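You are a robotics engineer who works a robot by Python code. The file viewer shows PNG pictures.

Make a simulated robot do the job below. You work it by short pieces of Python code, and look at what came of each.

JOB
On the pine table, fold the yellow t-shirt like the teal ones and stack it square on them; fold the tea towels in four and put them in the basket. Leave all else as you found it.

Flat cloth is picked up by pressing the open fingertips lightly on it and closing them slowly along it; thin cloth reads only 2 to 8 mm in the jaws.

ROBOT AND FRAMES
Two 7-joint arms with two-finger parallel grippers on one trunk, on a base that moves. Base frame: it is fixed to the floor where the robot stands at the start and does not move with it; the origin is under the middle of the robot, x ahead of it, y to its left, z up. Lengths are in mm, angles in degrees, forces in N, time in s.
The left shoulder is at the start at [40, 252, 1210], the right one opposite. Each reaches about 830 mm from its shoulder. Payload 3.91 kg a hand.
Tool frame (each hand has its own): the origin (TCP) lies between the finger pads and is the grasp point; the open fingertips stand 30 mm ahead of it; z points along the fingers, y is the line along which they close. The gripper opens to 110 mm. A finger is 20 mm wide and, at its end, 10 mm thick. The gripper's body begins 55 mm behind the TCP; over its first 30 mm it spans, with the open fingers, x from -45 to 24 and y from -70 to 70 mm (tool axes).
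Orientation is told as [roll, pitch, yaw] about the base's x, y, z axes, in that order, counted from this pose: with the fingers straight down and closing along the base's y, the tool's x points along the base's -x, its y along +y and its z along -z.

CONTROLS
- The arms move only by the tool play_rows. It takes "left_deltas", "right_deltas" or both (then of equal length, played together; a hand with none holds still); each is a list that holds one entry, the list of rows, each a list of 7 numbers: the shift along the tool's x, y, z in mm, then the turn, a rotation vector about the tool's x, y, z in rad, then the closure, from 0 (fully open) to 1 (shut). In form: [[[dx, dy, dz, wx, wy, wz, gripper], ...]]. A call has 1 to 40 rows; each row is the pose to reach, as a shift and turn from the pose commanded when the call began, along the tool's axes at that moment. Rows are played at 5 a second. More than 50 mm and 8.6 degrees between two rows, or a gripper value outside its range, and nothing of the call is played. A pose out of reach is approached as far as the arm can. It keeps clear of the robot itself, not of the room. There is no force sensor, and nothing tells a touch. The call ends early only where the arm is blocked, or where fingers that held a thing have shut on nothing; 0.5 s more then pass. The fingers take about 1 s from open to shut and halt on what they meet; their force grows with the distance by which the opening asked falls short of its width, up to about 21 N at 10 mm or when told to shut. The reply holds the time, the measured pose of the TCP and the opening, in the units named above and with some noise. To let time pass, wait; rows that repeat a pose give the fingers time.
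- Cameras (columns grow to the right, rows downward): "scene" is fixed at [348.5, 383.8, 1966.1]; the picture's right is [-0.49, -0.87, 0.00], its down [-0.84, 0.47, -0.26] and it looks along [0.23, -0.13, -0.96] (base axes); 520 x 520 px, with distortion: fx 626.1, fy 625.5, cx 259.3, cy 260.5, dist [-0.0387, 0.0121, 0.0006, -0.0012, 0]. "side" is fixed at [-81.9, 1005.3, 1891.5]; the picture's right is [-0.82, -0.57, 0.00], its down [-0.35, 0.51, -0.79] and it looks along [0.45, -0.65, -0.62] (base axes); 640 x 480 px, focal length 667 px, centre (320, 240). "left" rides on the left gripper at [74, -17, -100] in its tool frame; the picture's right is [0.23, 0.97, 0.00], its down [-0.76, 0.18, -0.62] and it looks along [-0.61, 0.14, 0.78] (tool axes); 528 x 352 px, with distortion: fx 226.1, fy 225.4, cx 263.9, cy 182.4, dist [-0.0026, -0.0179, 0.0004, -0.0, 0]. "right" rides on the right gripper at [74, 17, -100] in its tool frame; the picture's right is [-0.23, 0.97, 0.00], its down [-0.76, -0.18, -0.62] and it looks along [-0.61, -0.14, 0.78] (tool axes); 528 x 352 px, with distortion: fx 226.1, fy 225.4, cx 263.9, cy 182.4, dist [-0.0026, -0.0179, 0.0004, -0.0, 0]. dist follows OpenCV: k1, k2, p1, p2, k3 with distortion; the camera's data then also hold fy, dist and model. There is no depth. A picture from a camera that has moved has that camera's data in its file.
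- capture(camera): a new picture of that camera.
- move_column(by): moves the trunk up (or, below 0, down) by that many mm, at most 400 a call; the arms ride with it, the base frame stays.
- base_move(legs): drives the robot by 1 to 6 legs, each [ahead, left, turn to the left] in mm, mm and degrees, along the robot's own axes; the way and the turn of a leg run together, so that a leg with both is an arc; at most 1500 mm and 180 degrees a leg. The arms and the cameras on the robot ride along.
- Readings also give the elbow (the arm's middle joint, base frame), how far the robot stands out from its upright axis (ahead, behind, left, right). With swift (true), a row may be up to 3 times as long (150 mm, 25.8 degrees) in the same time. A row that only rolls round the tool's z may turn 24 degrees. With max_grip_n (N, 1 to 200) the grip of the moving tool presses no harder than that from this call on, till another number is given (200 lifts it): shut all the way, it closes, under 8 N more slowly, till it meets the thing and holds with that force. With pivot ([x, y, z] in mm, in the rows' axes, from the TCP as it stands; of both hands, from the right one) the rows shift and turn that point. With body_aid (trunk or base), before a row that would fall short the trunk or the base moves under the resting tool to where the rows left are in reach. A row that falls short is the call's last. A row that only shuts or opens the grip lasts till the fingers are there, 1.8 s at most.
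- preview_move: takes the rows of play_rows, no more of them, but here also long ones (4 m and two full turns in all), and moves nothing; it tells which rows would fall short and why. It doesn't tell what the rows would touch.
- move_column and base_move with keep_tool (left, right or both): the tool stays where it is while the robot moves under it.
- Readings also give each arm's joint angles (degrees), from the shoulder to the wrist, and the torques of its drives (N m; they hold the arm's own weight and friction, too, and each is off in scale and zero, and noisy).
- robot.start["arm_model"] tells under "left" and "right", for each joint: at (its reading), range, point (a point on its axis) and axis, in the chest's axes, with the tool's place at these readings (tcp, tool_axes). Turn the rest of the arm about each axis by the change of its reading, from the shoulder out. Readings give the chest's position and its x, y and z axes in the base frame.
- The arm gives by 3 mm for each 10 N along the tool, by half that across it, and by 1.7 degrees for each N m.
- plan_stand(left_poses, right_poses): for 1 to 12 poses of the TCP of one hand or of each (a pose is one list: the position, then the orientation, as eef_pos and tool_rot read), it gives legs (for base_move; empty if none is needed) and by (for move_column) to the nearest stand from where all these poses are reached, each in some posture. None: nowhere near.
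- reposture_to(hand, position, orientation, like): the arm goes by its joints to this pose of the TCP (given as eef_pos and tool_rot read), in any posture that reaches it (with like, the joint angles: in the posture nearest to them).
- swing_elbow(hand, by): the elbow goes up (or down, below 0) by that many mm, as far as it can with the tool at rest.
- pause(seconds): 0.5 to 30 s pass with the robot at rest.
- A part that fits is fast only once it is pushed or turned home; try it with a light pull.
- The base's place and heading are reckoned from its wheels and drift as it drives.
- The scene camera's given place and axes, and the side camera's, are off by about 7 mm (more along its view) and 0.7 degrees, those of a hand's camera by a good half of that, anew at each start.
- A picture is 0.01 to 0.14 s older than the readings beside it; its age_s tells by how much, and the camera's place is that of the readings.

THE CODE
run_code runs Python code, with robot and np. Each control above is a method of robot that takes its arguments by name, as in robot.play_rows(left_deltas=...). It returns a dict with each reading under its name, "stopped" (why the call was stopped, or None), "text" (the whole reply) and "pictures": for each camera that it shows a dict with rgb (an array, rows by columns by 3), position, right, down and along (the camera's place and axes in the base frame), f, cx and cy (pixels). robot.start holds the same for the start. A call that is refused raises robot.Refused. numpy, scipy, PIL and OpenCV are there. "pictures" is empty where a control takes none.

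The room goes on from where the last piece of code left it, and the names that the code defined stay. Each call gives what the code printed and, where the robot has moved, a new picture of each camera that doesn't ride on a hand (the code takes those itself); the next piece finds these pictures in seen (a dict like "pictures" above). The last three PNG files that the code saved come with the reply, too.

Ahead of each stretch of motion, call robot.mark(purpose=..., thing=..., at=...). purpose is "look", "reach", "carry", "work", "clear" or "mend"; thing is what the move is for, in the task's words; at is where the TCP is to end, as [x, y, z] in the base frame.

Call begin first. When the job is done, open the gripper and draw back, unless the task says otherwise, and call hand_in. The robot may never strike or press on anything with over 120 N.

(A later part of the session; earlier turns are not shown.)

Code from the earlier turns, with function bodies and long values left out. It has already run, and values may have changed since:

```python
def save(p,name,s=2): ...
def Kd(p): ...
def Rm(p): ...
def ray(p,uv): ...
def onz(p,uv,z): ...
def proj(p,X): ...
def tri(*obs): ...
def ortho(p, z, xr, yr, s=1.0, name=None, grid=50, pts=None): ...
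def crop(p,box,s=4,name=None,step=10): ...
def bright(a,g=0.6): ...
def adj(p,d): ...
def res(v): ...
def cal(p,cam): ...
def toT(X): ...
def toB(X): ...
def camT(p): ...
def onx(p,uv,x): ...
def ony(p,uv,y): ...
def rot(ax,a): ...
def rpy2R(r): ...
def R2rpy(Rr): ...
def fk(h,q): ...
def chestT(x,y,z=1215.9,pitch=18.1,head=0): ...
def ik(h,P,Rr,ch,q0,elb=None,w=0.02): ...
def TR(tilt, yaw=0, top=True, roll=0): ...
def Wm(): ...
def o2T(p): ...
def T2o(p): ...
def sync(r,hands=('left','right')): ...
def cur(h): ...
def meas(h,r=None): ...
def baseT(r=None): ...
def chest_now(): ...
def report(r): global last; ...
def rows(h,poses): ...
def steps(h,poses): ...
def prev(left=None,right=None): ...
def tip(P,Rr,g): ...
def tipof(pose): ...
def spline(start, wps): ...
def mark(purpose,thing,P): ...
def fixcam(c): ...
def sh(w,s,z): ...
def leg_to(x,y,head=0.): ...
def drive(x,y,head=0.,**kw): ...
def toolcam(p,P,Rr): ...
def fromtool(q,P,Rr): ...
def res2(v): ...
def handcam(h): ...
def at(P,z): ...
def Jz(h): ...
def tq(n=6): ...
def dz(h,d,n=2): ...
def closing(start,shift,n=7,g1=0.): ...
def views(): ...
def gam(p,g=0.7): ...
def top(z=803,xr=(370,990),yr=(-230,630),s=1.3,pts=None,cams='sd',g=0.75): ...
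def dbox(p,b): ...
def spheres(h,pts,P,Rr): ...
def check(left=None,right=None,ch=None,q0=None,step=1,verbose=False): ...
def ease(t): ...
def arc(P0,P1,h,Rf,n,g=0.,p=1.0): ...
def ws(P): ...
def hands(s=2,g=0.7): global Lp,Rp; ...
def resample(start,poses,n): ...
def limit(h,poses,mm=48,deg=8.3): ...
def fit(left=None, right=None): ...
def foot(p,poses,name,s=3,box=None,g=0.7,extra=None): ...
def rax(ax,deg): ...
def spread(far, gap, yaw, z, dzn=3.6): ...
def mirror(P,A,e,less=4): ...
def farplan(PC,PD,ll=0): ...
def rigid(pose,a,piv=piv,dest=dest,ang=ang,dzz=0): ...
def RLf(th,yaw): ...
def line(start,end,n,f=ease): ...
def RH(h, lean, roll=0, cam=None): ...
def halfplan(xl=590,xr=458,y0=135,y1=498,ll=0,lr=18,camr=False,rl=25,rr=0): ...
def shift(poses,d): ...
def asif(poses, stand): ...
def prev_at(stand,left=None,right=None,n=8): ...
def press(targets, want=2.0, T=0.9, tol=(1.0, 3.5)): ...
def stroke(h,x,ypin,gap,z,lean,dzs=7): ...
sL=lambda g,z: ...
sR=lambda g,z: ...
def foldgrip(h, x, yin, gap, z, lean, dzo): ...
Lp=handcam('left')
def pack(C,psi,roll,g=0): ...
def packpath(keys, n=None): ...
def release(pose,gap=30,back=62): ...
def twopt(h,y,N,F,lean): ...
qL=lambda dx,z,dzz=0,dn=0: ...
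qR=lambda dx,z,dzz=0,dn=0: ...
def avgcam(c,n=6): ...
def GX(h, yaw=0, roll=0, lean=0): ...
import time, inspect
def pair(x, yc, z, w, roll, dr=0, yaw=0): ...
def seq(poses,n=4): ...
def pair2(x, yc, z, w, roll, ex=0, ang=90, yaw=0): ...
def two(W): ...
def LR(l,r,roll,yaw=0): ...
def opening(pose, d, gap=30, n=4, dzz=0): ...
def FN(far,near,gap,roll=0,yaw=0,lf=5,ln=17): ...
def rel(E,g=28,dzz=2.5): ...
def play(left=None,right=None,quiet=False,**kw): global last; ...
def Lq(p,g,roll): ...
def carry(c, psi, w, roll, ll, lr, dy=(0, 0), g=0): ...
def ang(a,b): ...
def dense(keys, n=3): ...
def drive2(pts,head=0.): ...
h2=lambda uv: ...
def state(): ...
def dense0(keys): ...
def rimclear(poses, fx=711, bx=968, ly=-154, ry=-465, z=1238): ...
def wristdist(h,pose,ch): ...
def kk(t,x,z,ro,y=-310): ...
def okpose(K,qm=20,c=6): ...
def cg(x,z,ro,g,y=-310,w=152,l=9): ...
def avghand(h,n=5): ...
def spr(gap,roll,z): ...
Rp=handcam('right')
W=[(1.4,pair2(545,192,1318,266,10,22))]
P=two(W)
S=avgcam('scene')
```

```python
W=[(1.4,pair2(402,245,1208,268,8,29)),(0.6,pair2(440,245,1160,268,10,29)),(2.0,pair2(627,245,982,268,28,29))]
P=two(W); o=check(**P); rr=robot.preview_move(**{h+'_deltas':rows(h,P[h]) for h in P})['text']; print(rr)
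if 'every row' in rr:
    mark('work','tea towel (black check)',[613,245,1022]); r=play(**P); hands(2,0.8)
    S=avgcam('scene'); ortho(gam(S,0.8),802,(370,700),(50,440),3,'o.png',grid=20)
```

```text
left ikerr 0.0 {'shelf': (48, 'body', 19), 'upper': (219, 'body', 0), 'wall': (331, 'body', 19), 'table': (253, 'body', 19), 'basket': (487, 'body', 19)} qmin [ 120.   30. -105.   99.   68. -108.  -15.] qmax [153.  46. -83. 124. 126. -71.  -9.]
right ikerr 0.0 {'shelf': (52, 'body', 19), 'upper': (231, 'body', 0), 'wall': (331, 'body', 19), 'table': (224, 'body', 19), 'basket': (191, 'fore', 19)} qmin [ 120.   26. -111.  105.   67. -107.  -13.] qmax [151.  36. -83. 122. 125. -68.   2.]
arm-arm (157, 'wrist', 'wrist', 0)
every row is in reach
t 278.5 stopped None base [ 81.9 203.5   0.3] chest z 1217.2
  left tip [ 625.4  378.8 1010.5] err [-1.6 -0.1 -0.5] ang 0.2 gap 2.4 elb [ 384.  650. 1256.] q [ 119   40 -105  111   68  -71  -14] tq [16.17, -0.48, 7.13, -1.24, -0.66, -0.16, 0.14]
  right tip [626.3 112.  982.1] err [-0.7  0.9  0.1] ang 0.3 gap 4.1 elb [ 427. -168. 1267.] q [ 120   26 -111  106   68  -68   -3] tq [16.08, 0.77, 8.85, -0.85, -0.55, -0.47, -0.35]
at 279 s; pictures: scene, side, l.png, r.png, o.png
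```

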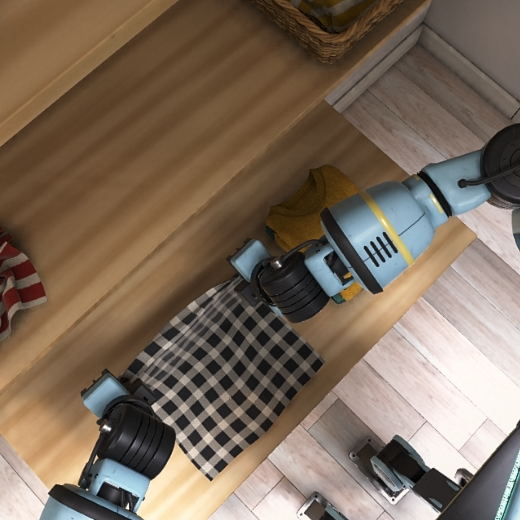

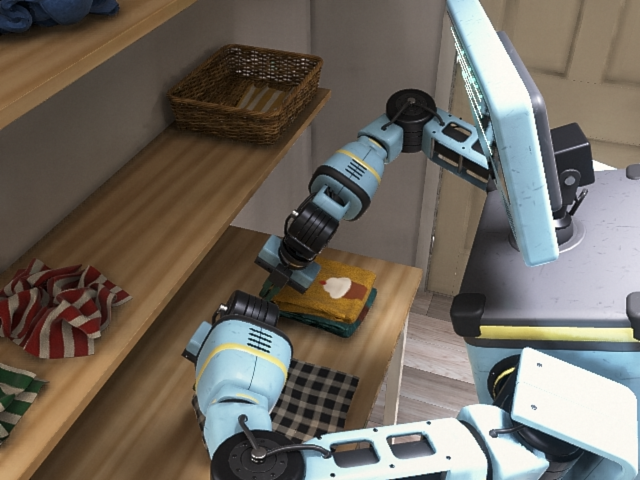

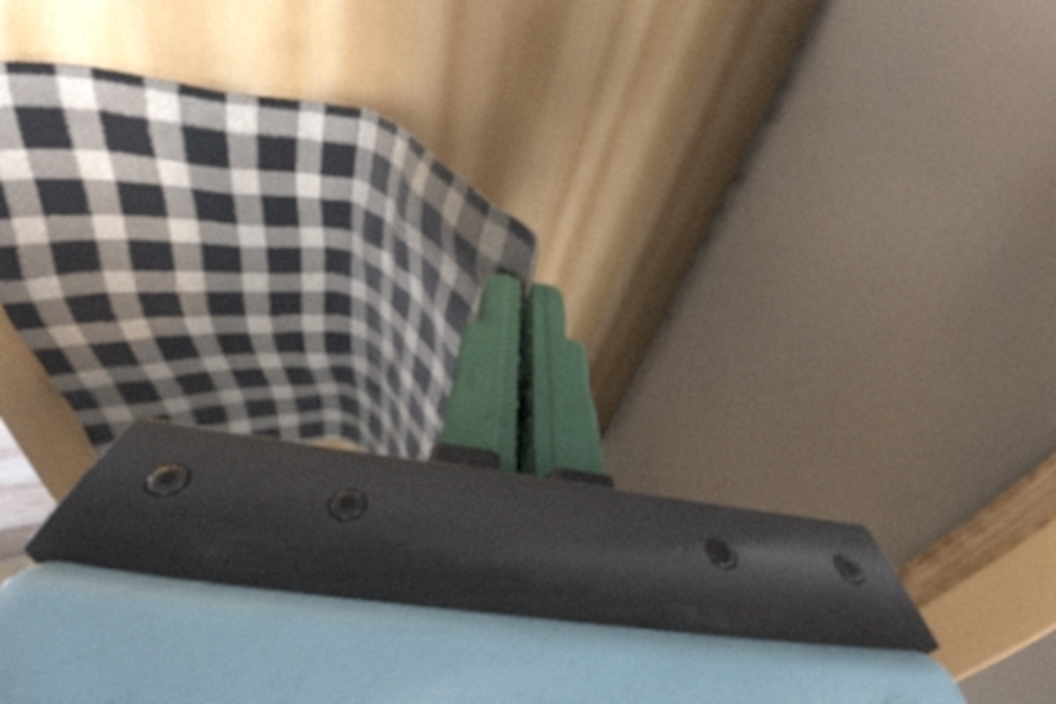

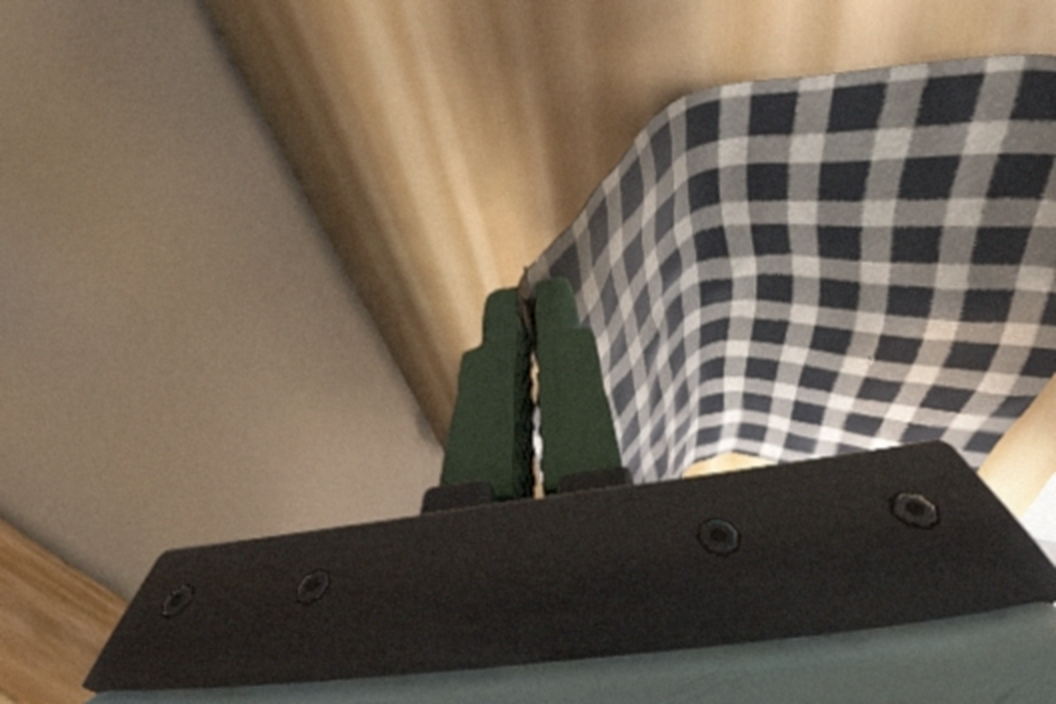

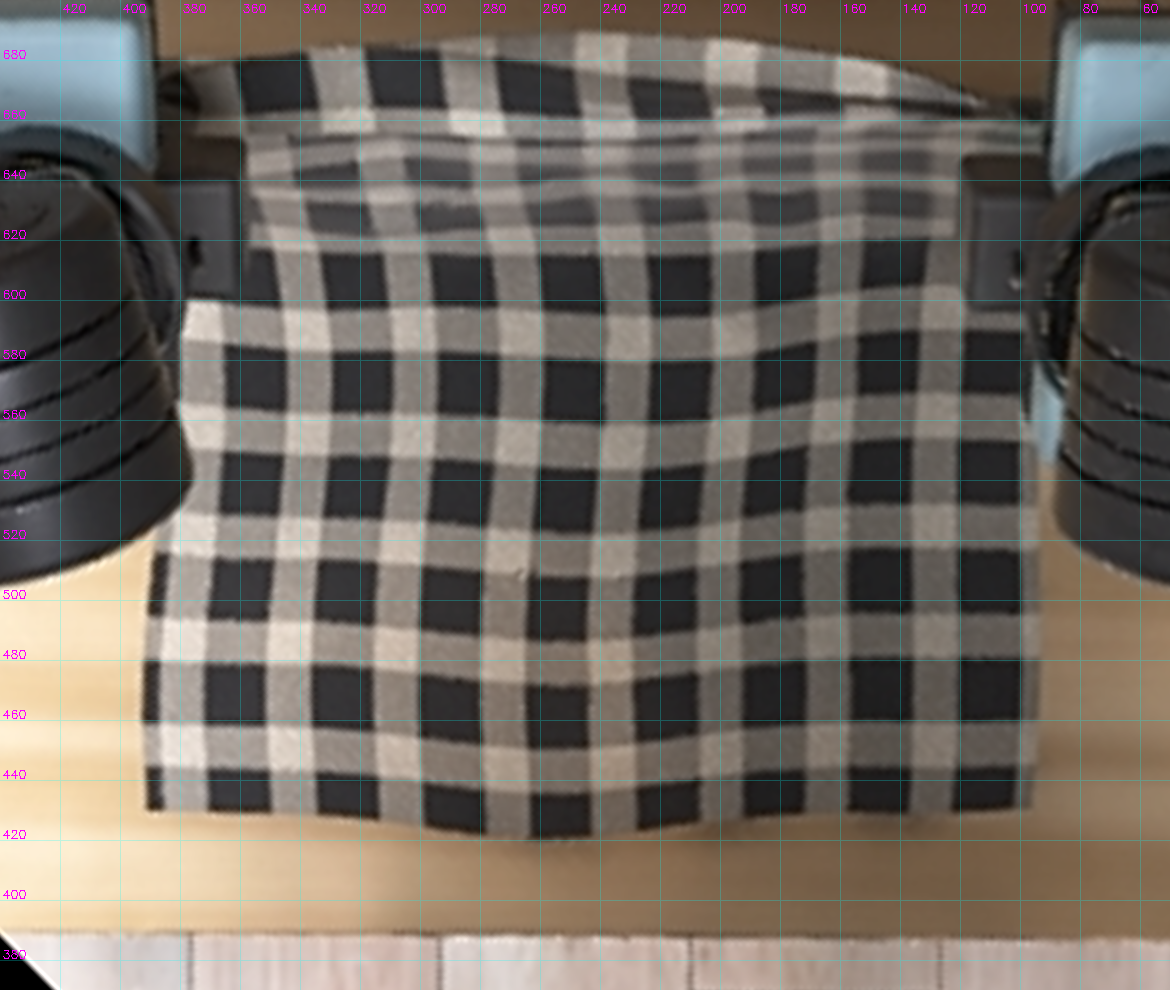

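```python
La,Ra=avghand('left'),avghand('right')
crop(gam(Ra,0.7),(250,15,528,165),4,'r.png'); crop(gam(La,0.7),(0,20,285,160),4,'l.png')
for uv in [(1005,57),(905,68),(815,77),(738,84)]: print(onz(Ra,h2(uv),802).round(1))
for uv in [(75,64),(163,82),(240,95),(312,101)]: print(onz(La,h2(uv),802).round(1))
```

```text
[485.6  89.8 802. ]
[522.2  91.6 802. ]
[558.   91.3 802. ]
[592.4  90.  802. ]
[485.1 392.6 802. ]
[520.6 387.4 802. ]
[555. 385. 802.]
[591.4 386.2 802. ]
at 279 s; pictures: r.png, l.png
```

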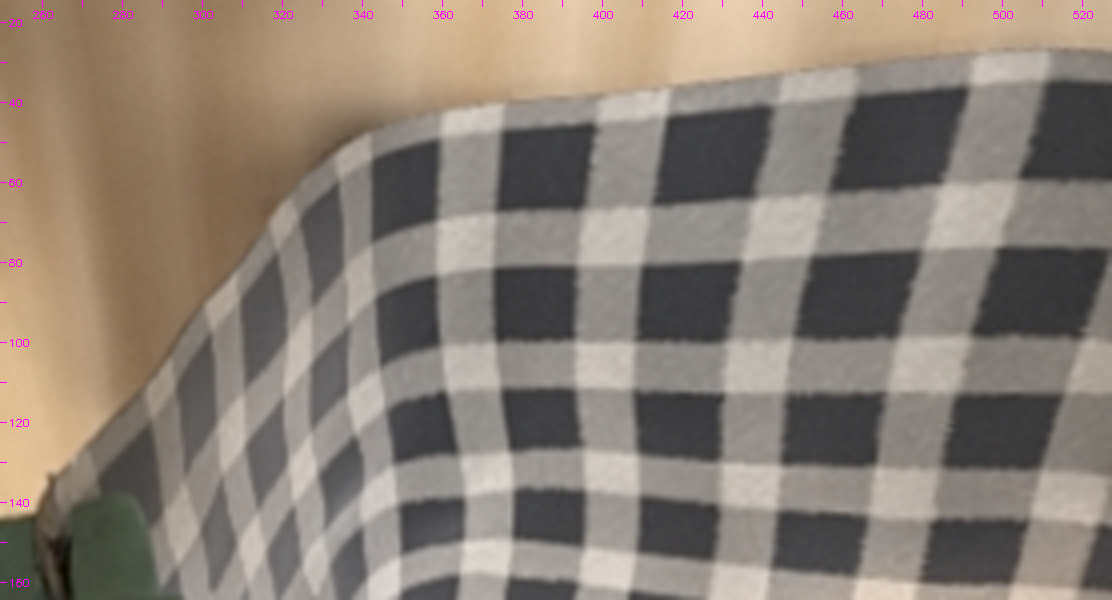

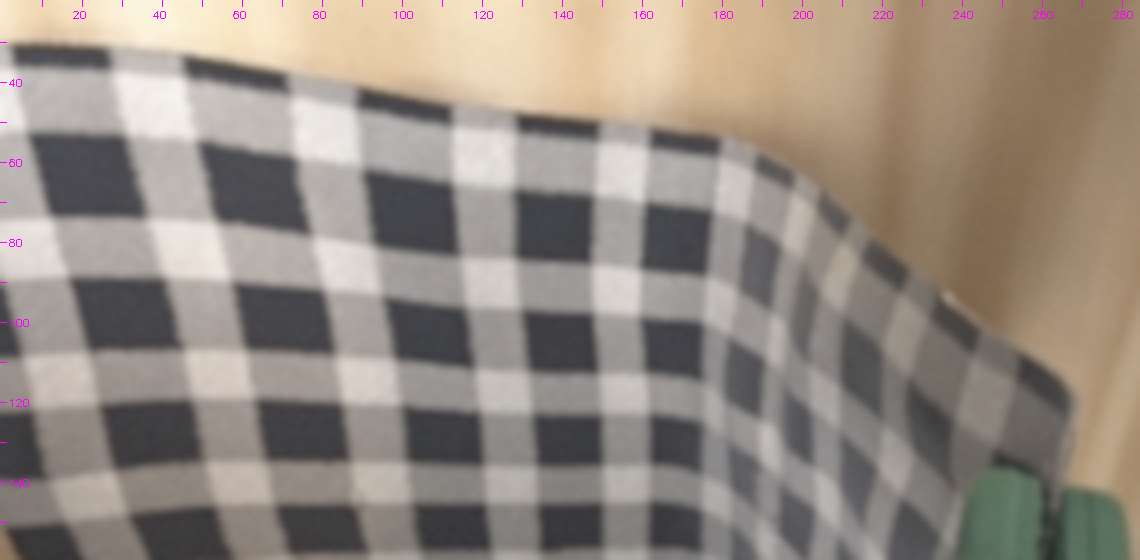

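```python
W=[(1.0,LR((542,378,915),(556,110,900),15,0)),(1.0,LR((468,378,832),(494,108,828),3,0))]
P=two(W); mark('work','tea towel (black check)',[463,243,833])
r=play(**P); hands(2,0.8)
S=avgcam('scene'); ortho(gam(S,0.8),803,(370,700),(50,440),3,'o.png',grid=20)
```

```text
t 281.4 stopped None base [ 82.  203.5   0.3] chest z 1217.1
  left tip [466.4 377.  832. ] err [-1.6 -0.9  0. ] ang 0.2 gap 2.4 elb [ 384.  652. 1174.] q [ 103   41 -114  118   69  -68   -8] tq [14.47, 0.87, 5.58, 1.3, 0.03, -0.61, 0.07]
  right tip [493.  108.8 828.2] err [-1.2  0.8  0.2] ang 0.3 gap 4.1 elb [ 432. -165. 1182.] q [ 105   25 -116  108   75  -65   -2] tq [15.17, 0.92, 7.86, 1.56, -0.16, -0.71, -0.26]
at 281 s; pictures: scene, side, l.png, r.png, o.png
```

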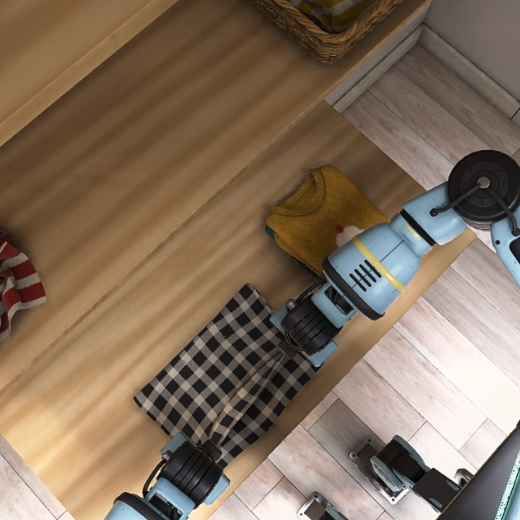

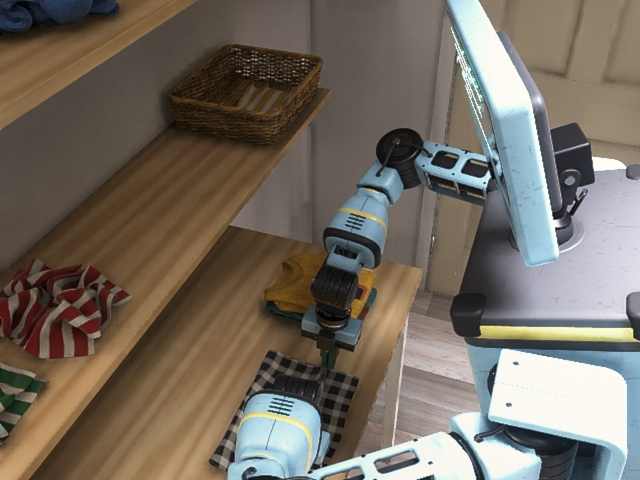

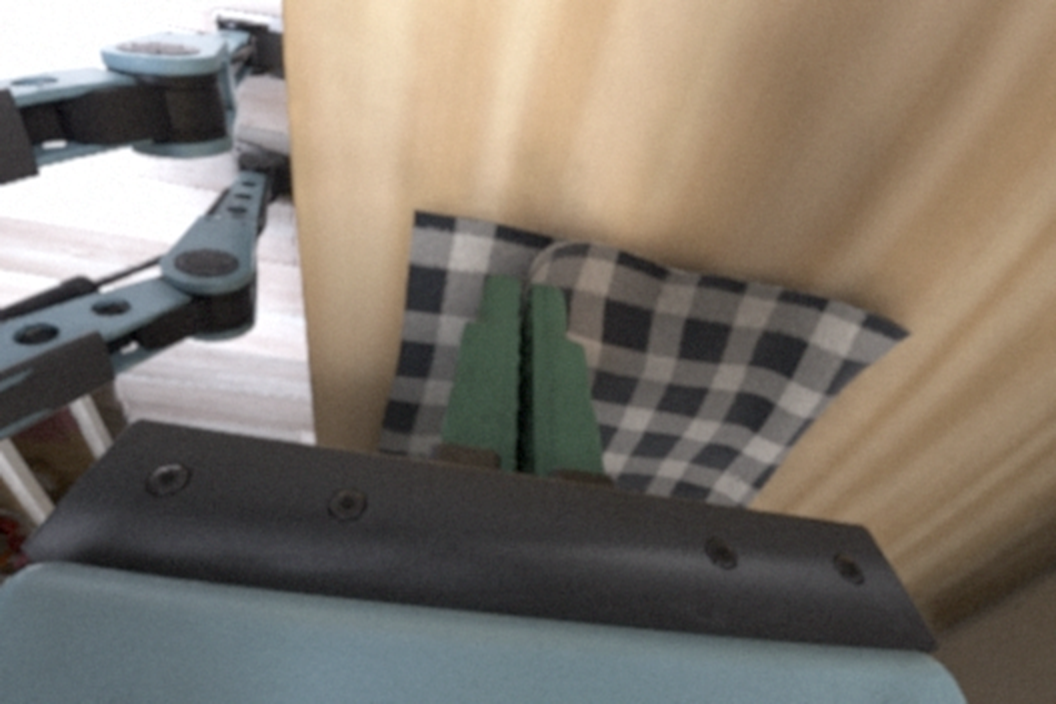

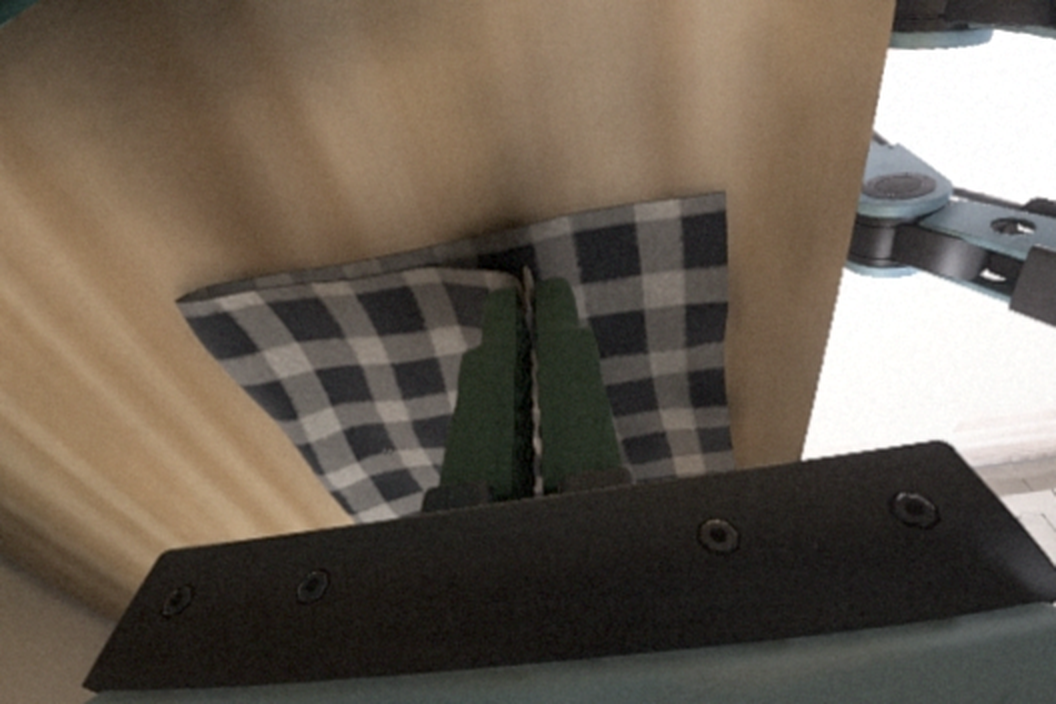

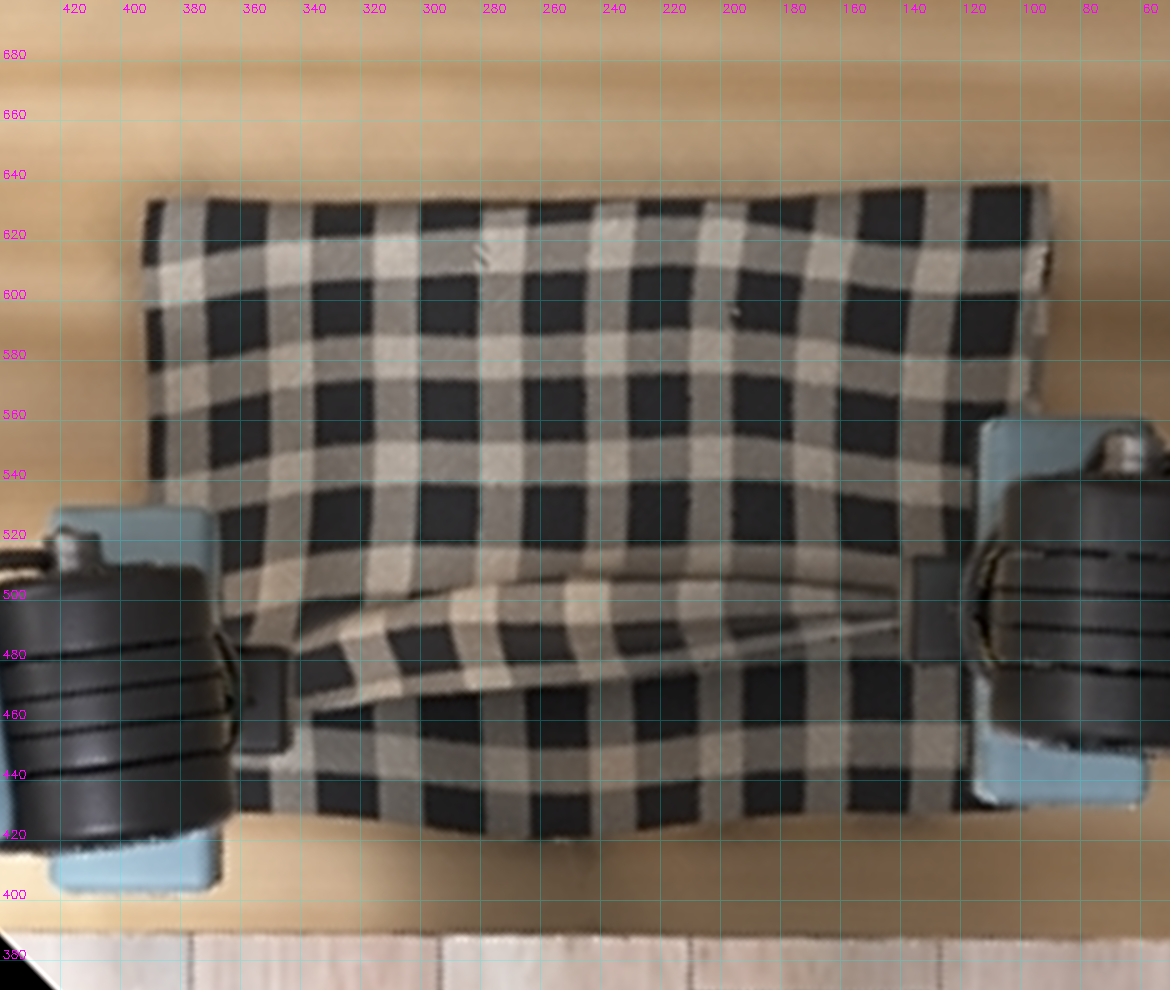

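```python
E=LR((454,378.5,802.5),(484,107.5,802),0,0)
P=two([(0.8,E)]); d=np.array([-1,0,0.])
a=opening(E[0],d,34,4,1.5); b=opening(E[1],d,56,4,2.0)
P={'left':P['left']+a,'right':P['right']+b}
r=play(**P); hands(2,0.75)
S=avgcam('scene'); ortho(gam(S,0.8),803,(370,700),(50,440),3,'o.png',grid=20)
```

```text
t 283.4 stopped None base [ 82.  203.5   0.3] chest z 1216.9
  left tip [437.3 378.6 804.3] err [-0.7  0.   0.3] ang 0.2 gap 34.3 elb [ 381.  652. 1156.] q [  99   40 -115  119   67  -67   -6] tq [13.79, 0.19, 5.92, 2.29, 0.05, -0.01, 0.09]
  right tip [456.  107.6 804.5] err [-1.   0.   0.5] ang 0.3 gap 55.4 elb [ 430. -165. 1167.] q [ 102   25 -118  110   73  -64    1] tq [14.98, 0.77, 8.33, 2.55, -0.06, -0.24, -0.25]
at 283 s; pictures: scene, side, l.png, r.png, o.png
```

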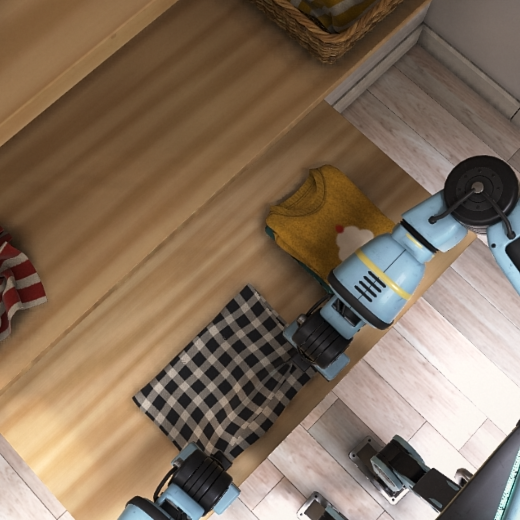

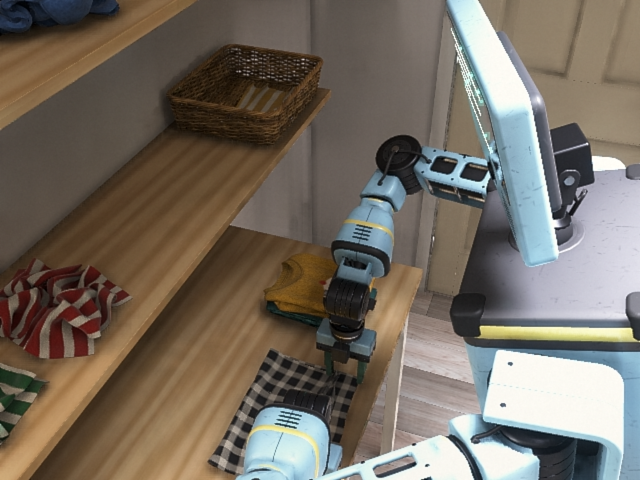

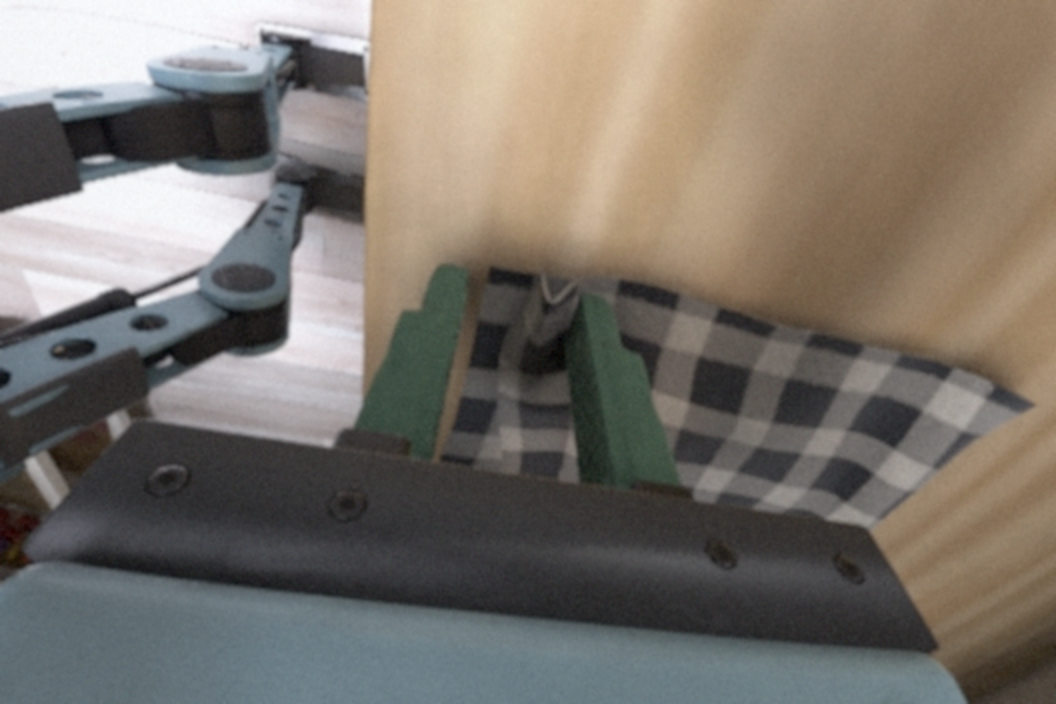

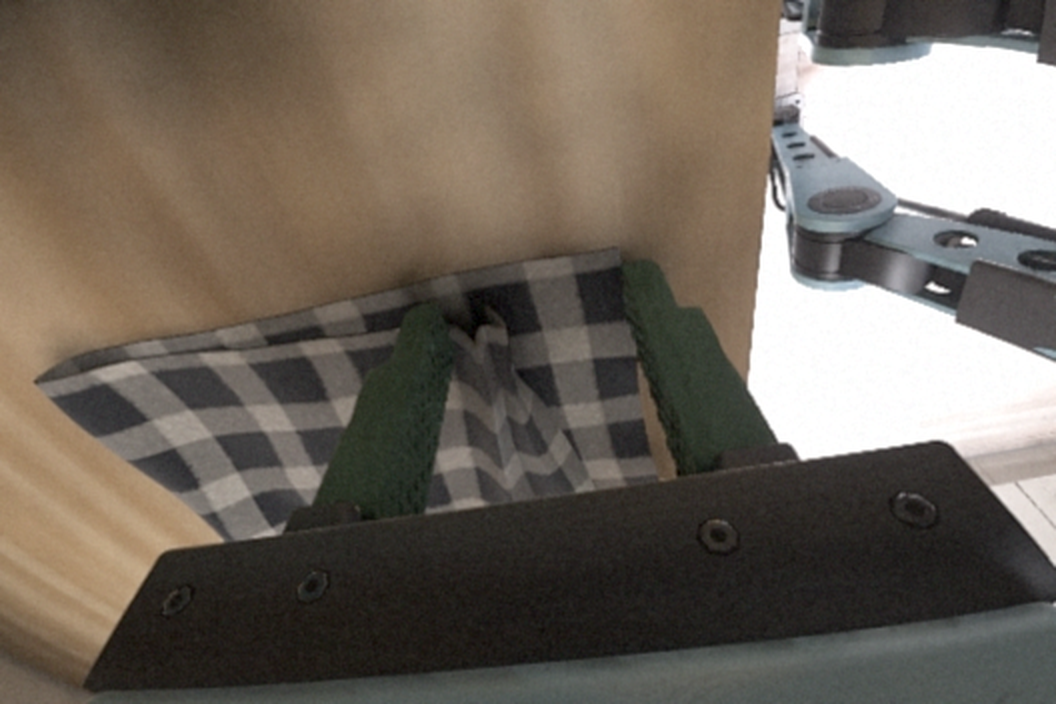

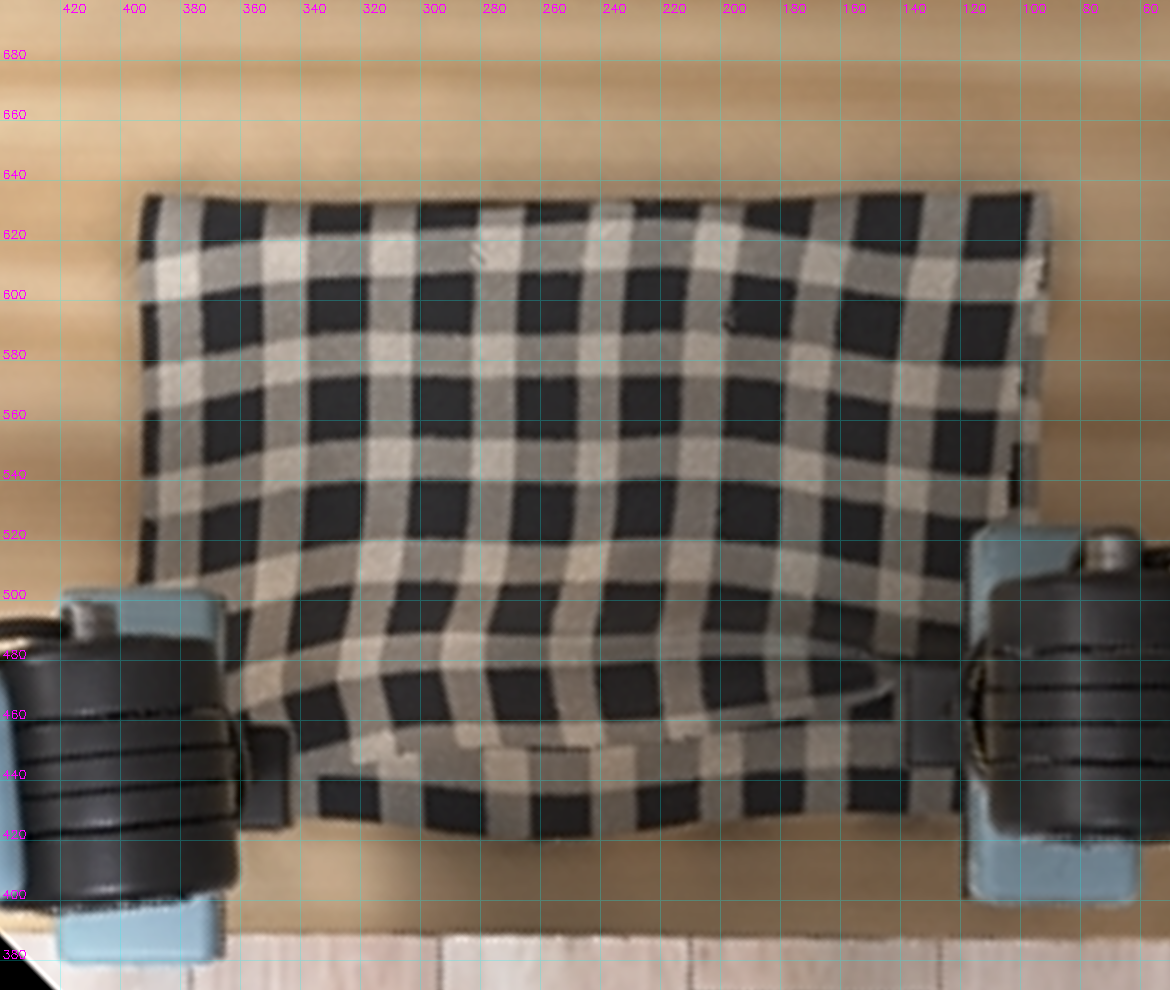

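```python
La,Ra=avghand('left'),avghand('right')
crop(gam(La,0.6),(215,120,320,245),8,'l.png'); crop(gam(Ra,0.55),(190,115,340,255),7,'r.png')
D=avgcam('side'); crop(gam(D,0.6),(280,340,380,450),8,'d.png')
```

```text
at 283 s; pictures: l.png, r.png, d.png
```

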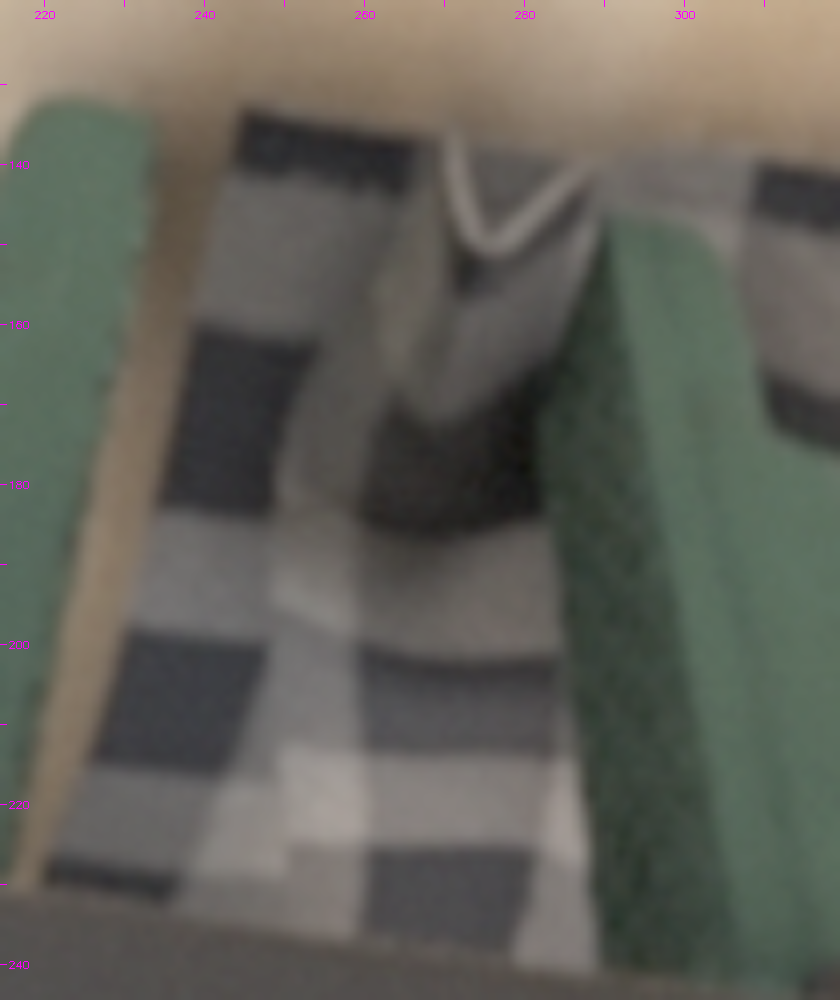

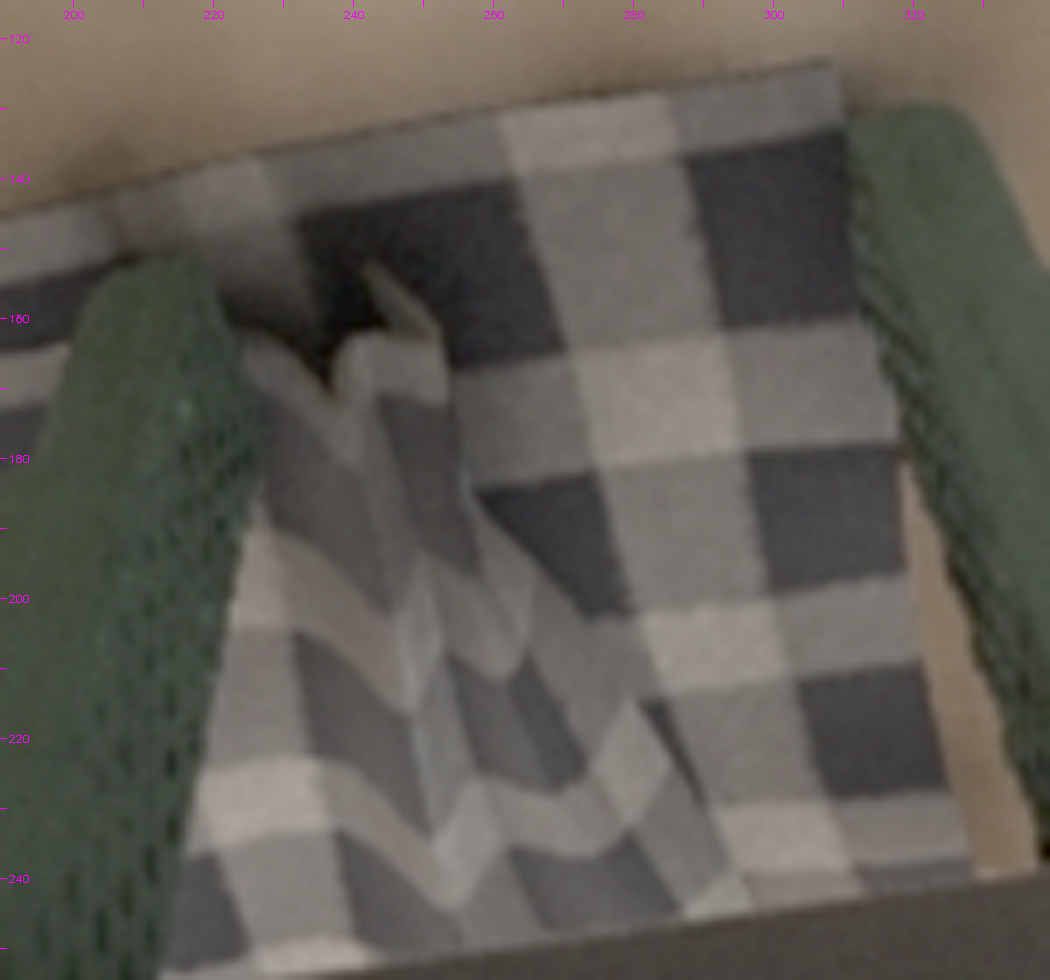

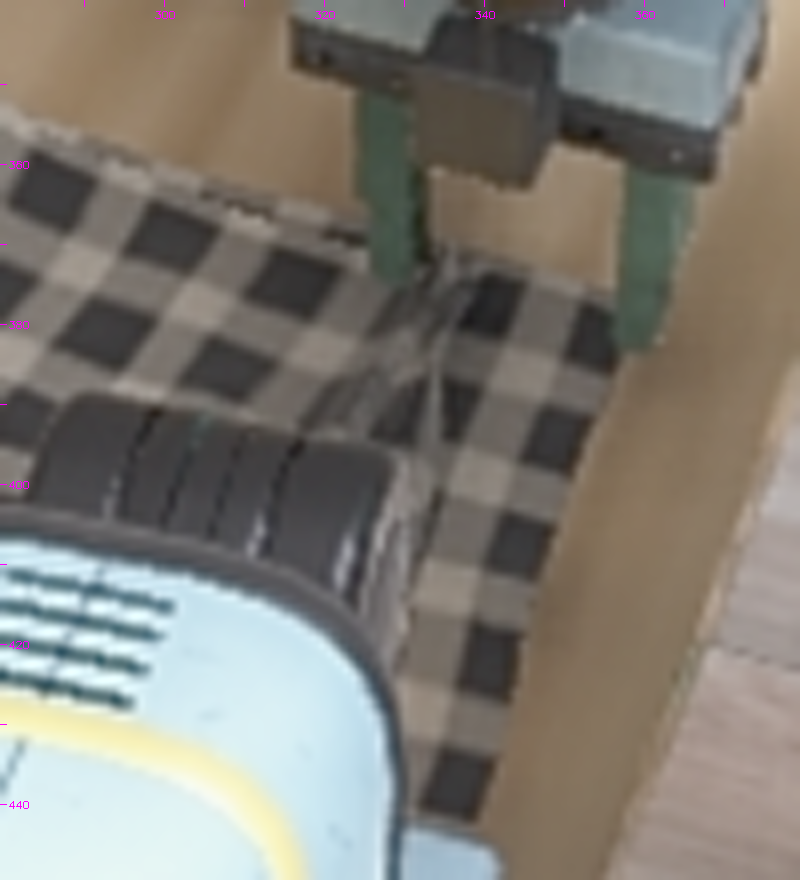

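```python
for uv,z in [((237,170),815),((253,163),815),((242,152),804),((247,215),815),((262,210),814)]: print(onz(Ra,uv,z).round(1))
for uv,z in [((275,151),815),((271,135),804),((268,172),814)]: print(onz(La,uv,z).round(1))
def tp(h,y,N,F,yaw=0):
    # N, F: (x,z) of the near and far fingertip centres
    d=np.array(F,float)-N; c=(np.array(F,float)+N)/2
    return tip((c[0],y,c[1]),GX(h,yaw,np.degrees(np.arctan2(d[1],d[0]))),float(np.linalg.norm(d)-10))
zr,zl=798.8,799.5
Rs=[(0.4,tp('right',116,(440,812),(500,809))),(0.6,tp('right',122,(455,808.5),(512,zr))),(0.8,tp('right',122,(482,807.5),(512,zr))),(0.4,tp('right',122,(483,zr+4.5),(512,zr)))]
Ls=[(0.4,tp('left',378,(422,811),(468,809))),(0.6,tp('left',377,(432,808.5),(480,zl))),(0.8,tp('left',377,(452,807),(480,zl))),(0.4,tp('left',377,(453,zl+2.2),(480,zl)))]
P=fit(spline(cur('left'),Ls),spline(cur('right'),Rs)); o=check(**P); prev(**P)
```

```text
[474.7 107.6 815. ]
[463.8 104.8 815. ]
[470.7 102.1 804. ]
[479.4 148.2 815. ]
[467.8 146.5 814. ]
[444.9 388.1 815. ]
[441.5 392.7 804. ]
[444.6 371.1 814. ]
left ikerr 0.0 {'shelf': (155, 'wrist', 8), 'upper': (451, 'fore', 2), 'wall': (404, 'wrist', 8), 'table': (65, 'body', 8), 'basket': (515, 'wrist', 8)} qmin [  98.   35. -115.  100.   70.  -72.  -26.] qmax [ 100.   40. -111.  118.   91.  -67.   -7.]
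right ikerr 0.0 {'shelf': (127, 'wrist', 8), 'upper': (416, 'fore', 1), 'wall': (369, 'wrist', 8), 'table': (63, 'body', 8), 'basket': (189, 'fore', 8)} qmin [  98.   19. -117.   86.   76.  -72.  -25.] qmax [ 103.   25. -111.  109.   98.  -64.   -2.]
arm-arm (146, 'wrist', 'wrist', 4)
left rows 11 max step [6.3 5.7]
right rows 11 max step [10.6  4.3]
every row is in reach
at 283 s; pictures: scene, side
```

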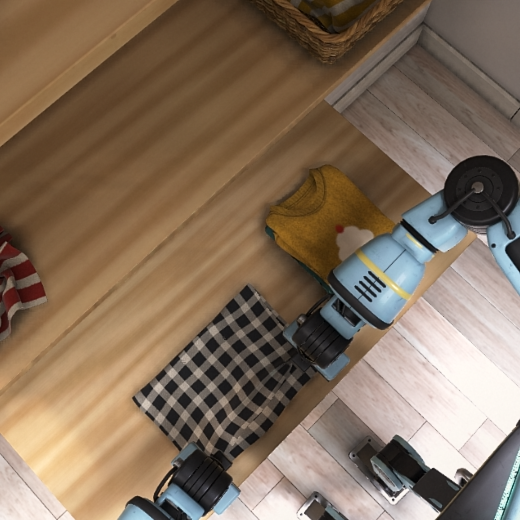

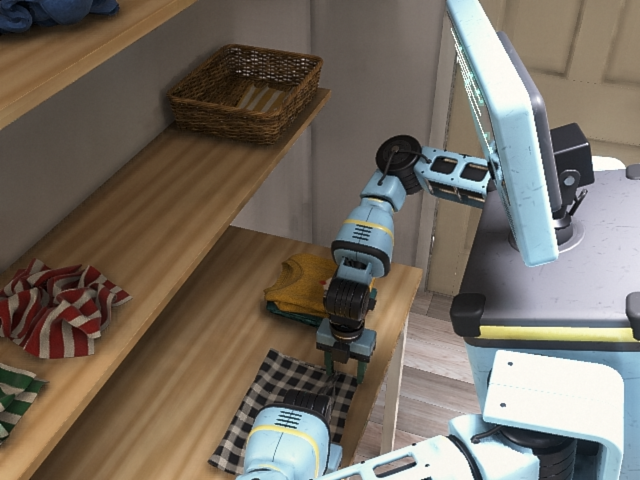

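```python
Rs=[(0.4,tp('right',112,(438,812),(498,809))),(0.6,tp('right',116,(452,808.5),(510,zr))),(0.8,tp('right',116,(478,807.5),(510,zr))),(0.4,tp('right',116,(479,zr+4.5),(510,zr)))]
Ls=[(0.4,tp('left',379,(422,811),(468,809))),(0.6,tp('left',380,(431,808.5),(479,zl))),(0.8,tp('left',380,(450,807),(479,zl))),(0.4,tp('left',380,(451,zl+2.2),(479,zl)))]
P=fit(spline(cur('left'),Ls),spline(cur('right'),Rs))
mark('mend','tea towel (black check)',[480,248,832]); r=play(**P)
La,Ra=avghand('left',3),avghand('right',3)
crop(gam(La,0.6),(190,115,340,245),7,'l.png'); crop(gam(Ra,0.55),(200,105,370,255),6,'r.png')
```

```text
t 285.9 stopped None base [ 82.  203.5   0.3] chest z 1216.5
  left tip [463.6 379.1 802.7] err [-1.3 -0.8  2.1] ang 0.2 gap 16.3 elb [ 389.  641. 1158.] q [ 100   38 -114  110   78  -66  -16] tq [13.35, 0.93, 4.93, 1.33, -0.2, 0.21, 0.13]
  right tip [493.6 116.6 802.7] err [-0.9  0.6  1.7] ang 0.1 gap 20.1 elb [ 437. -143. 1160.] q [ 101   21 -114   95   89  -66  -17] tq [15.49, 0.84, 7.46, 1.25, -0.19, -0.01, -0.27]
at 286 s; pictures: scene, side, l.png, r.png
```

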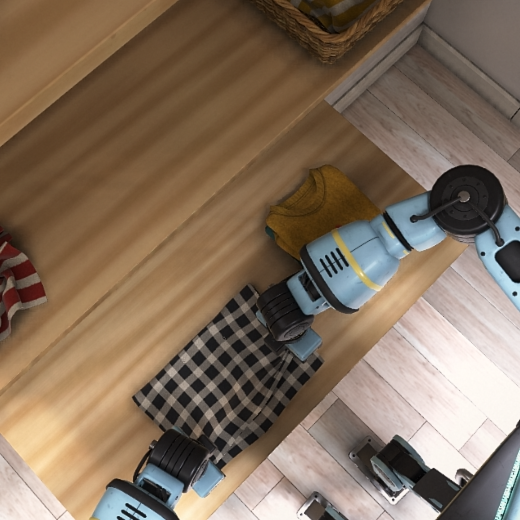

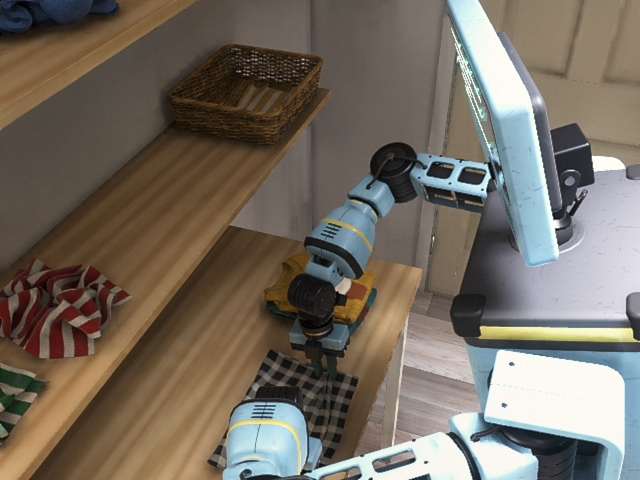

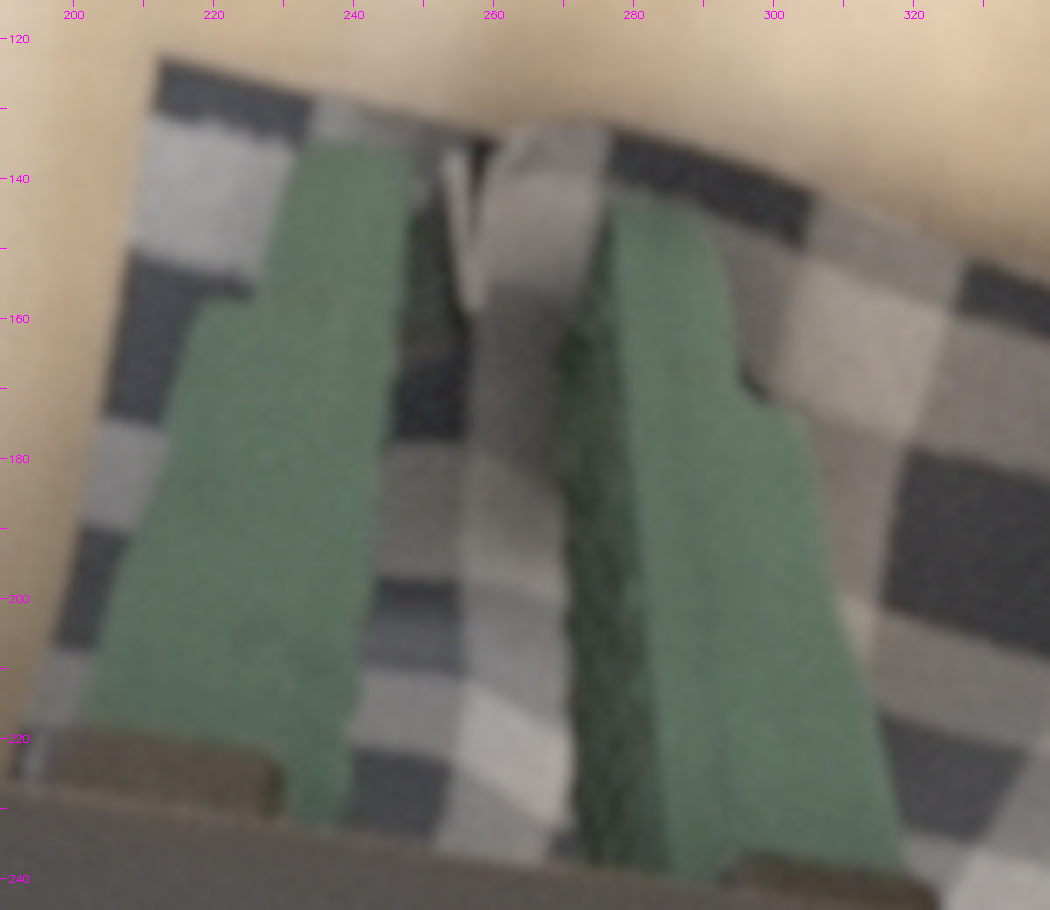

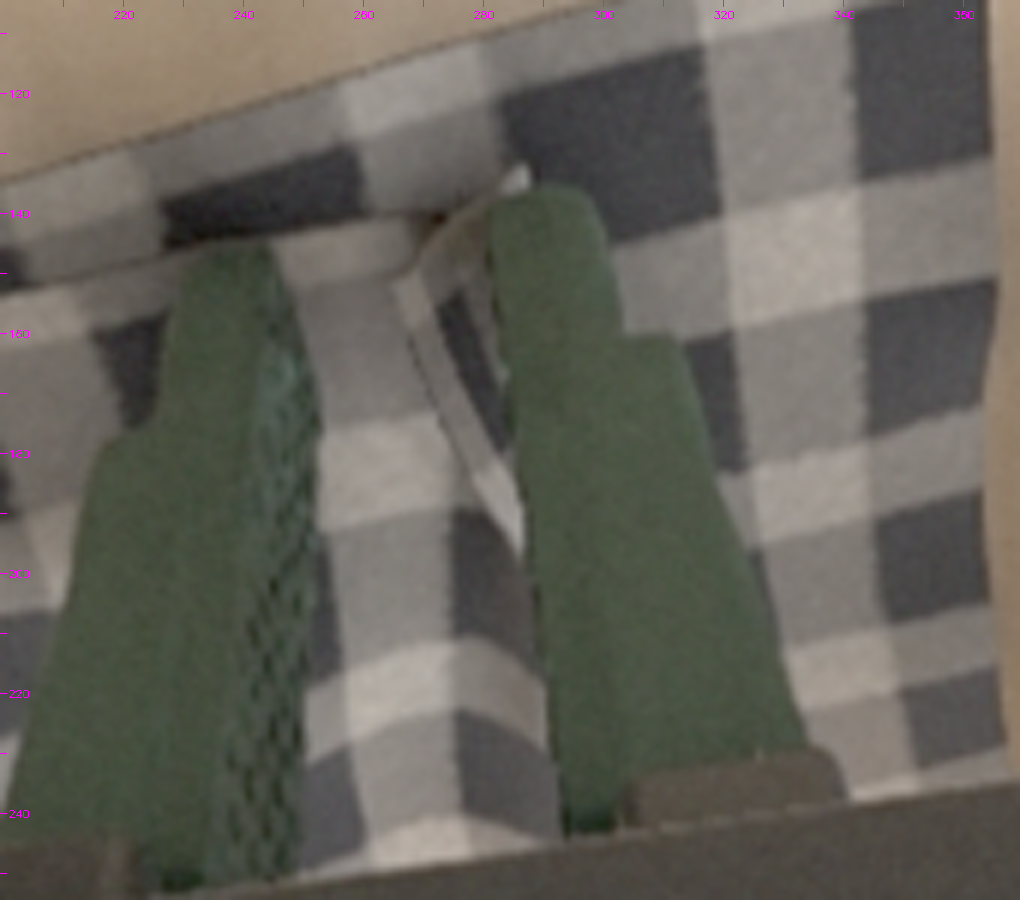

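```python
import time
print(cur('left'),cur('right'))
```

```text
(array([467.3499005 , 380.        , 830.50782452]), array([[ 3.81909720e-16,  9.96927484e-01, -7.83300166e-02],
       [ 1.00000000e+00, -3.30479299e-16, -1.11382757e-17],
       [-3.46944695e-17, -7.83300166e-02, -9.96927484e-01]]), 18.08629559055448) (array([498.80966918, 116.        , 830.7388321 ]), array([[ 1.52768310e-16, -9.89627737e-01, -1.43655639e-01],
       [-1.00000000e+00, -1.25477576e-16,  9.28484118e-18],
       [-2.77555756e-17,  1.43655639e-01, -9.89627737e-01]]), 21.324910215354166)
at 286 s; pictures: none, as the robot has not moved
```

```python
hands(2,0.7)
sc=fixcam('scene') if True else None
ortho(sc,772,(380,700),(40,440),2.0,'o.png')
```

```text
at 286 s; pictures: l.png, r.png, o.png
```

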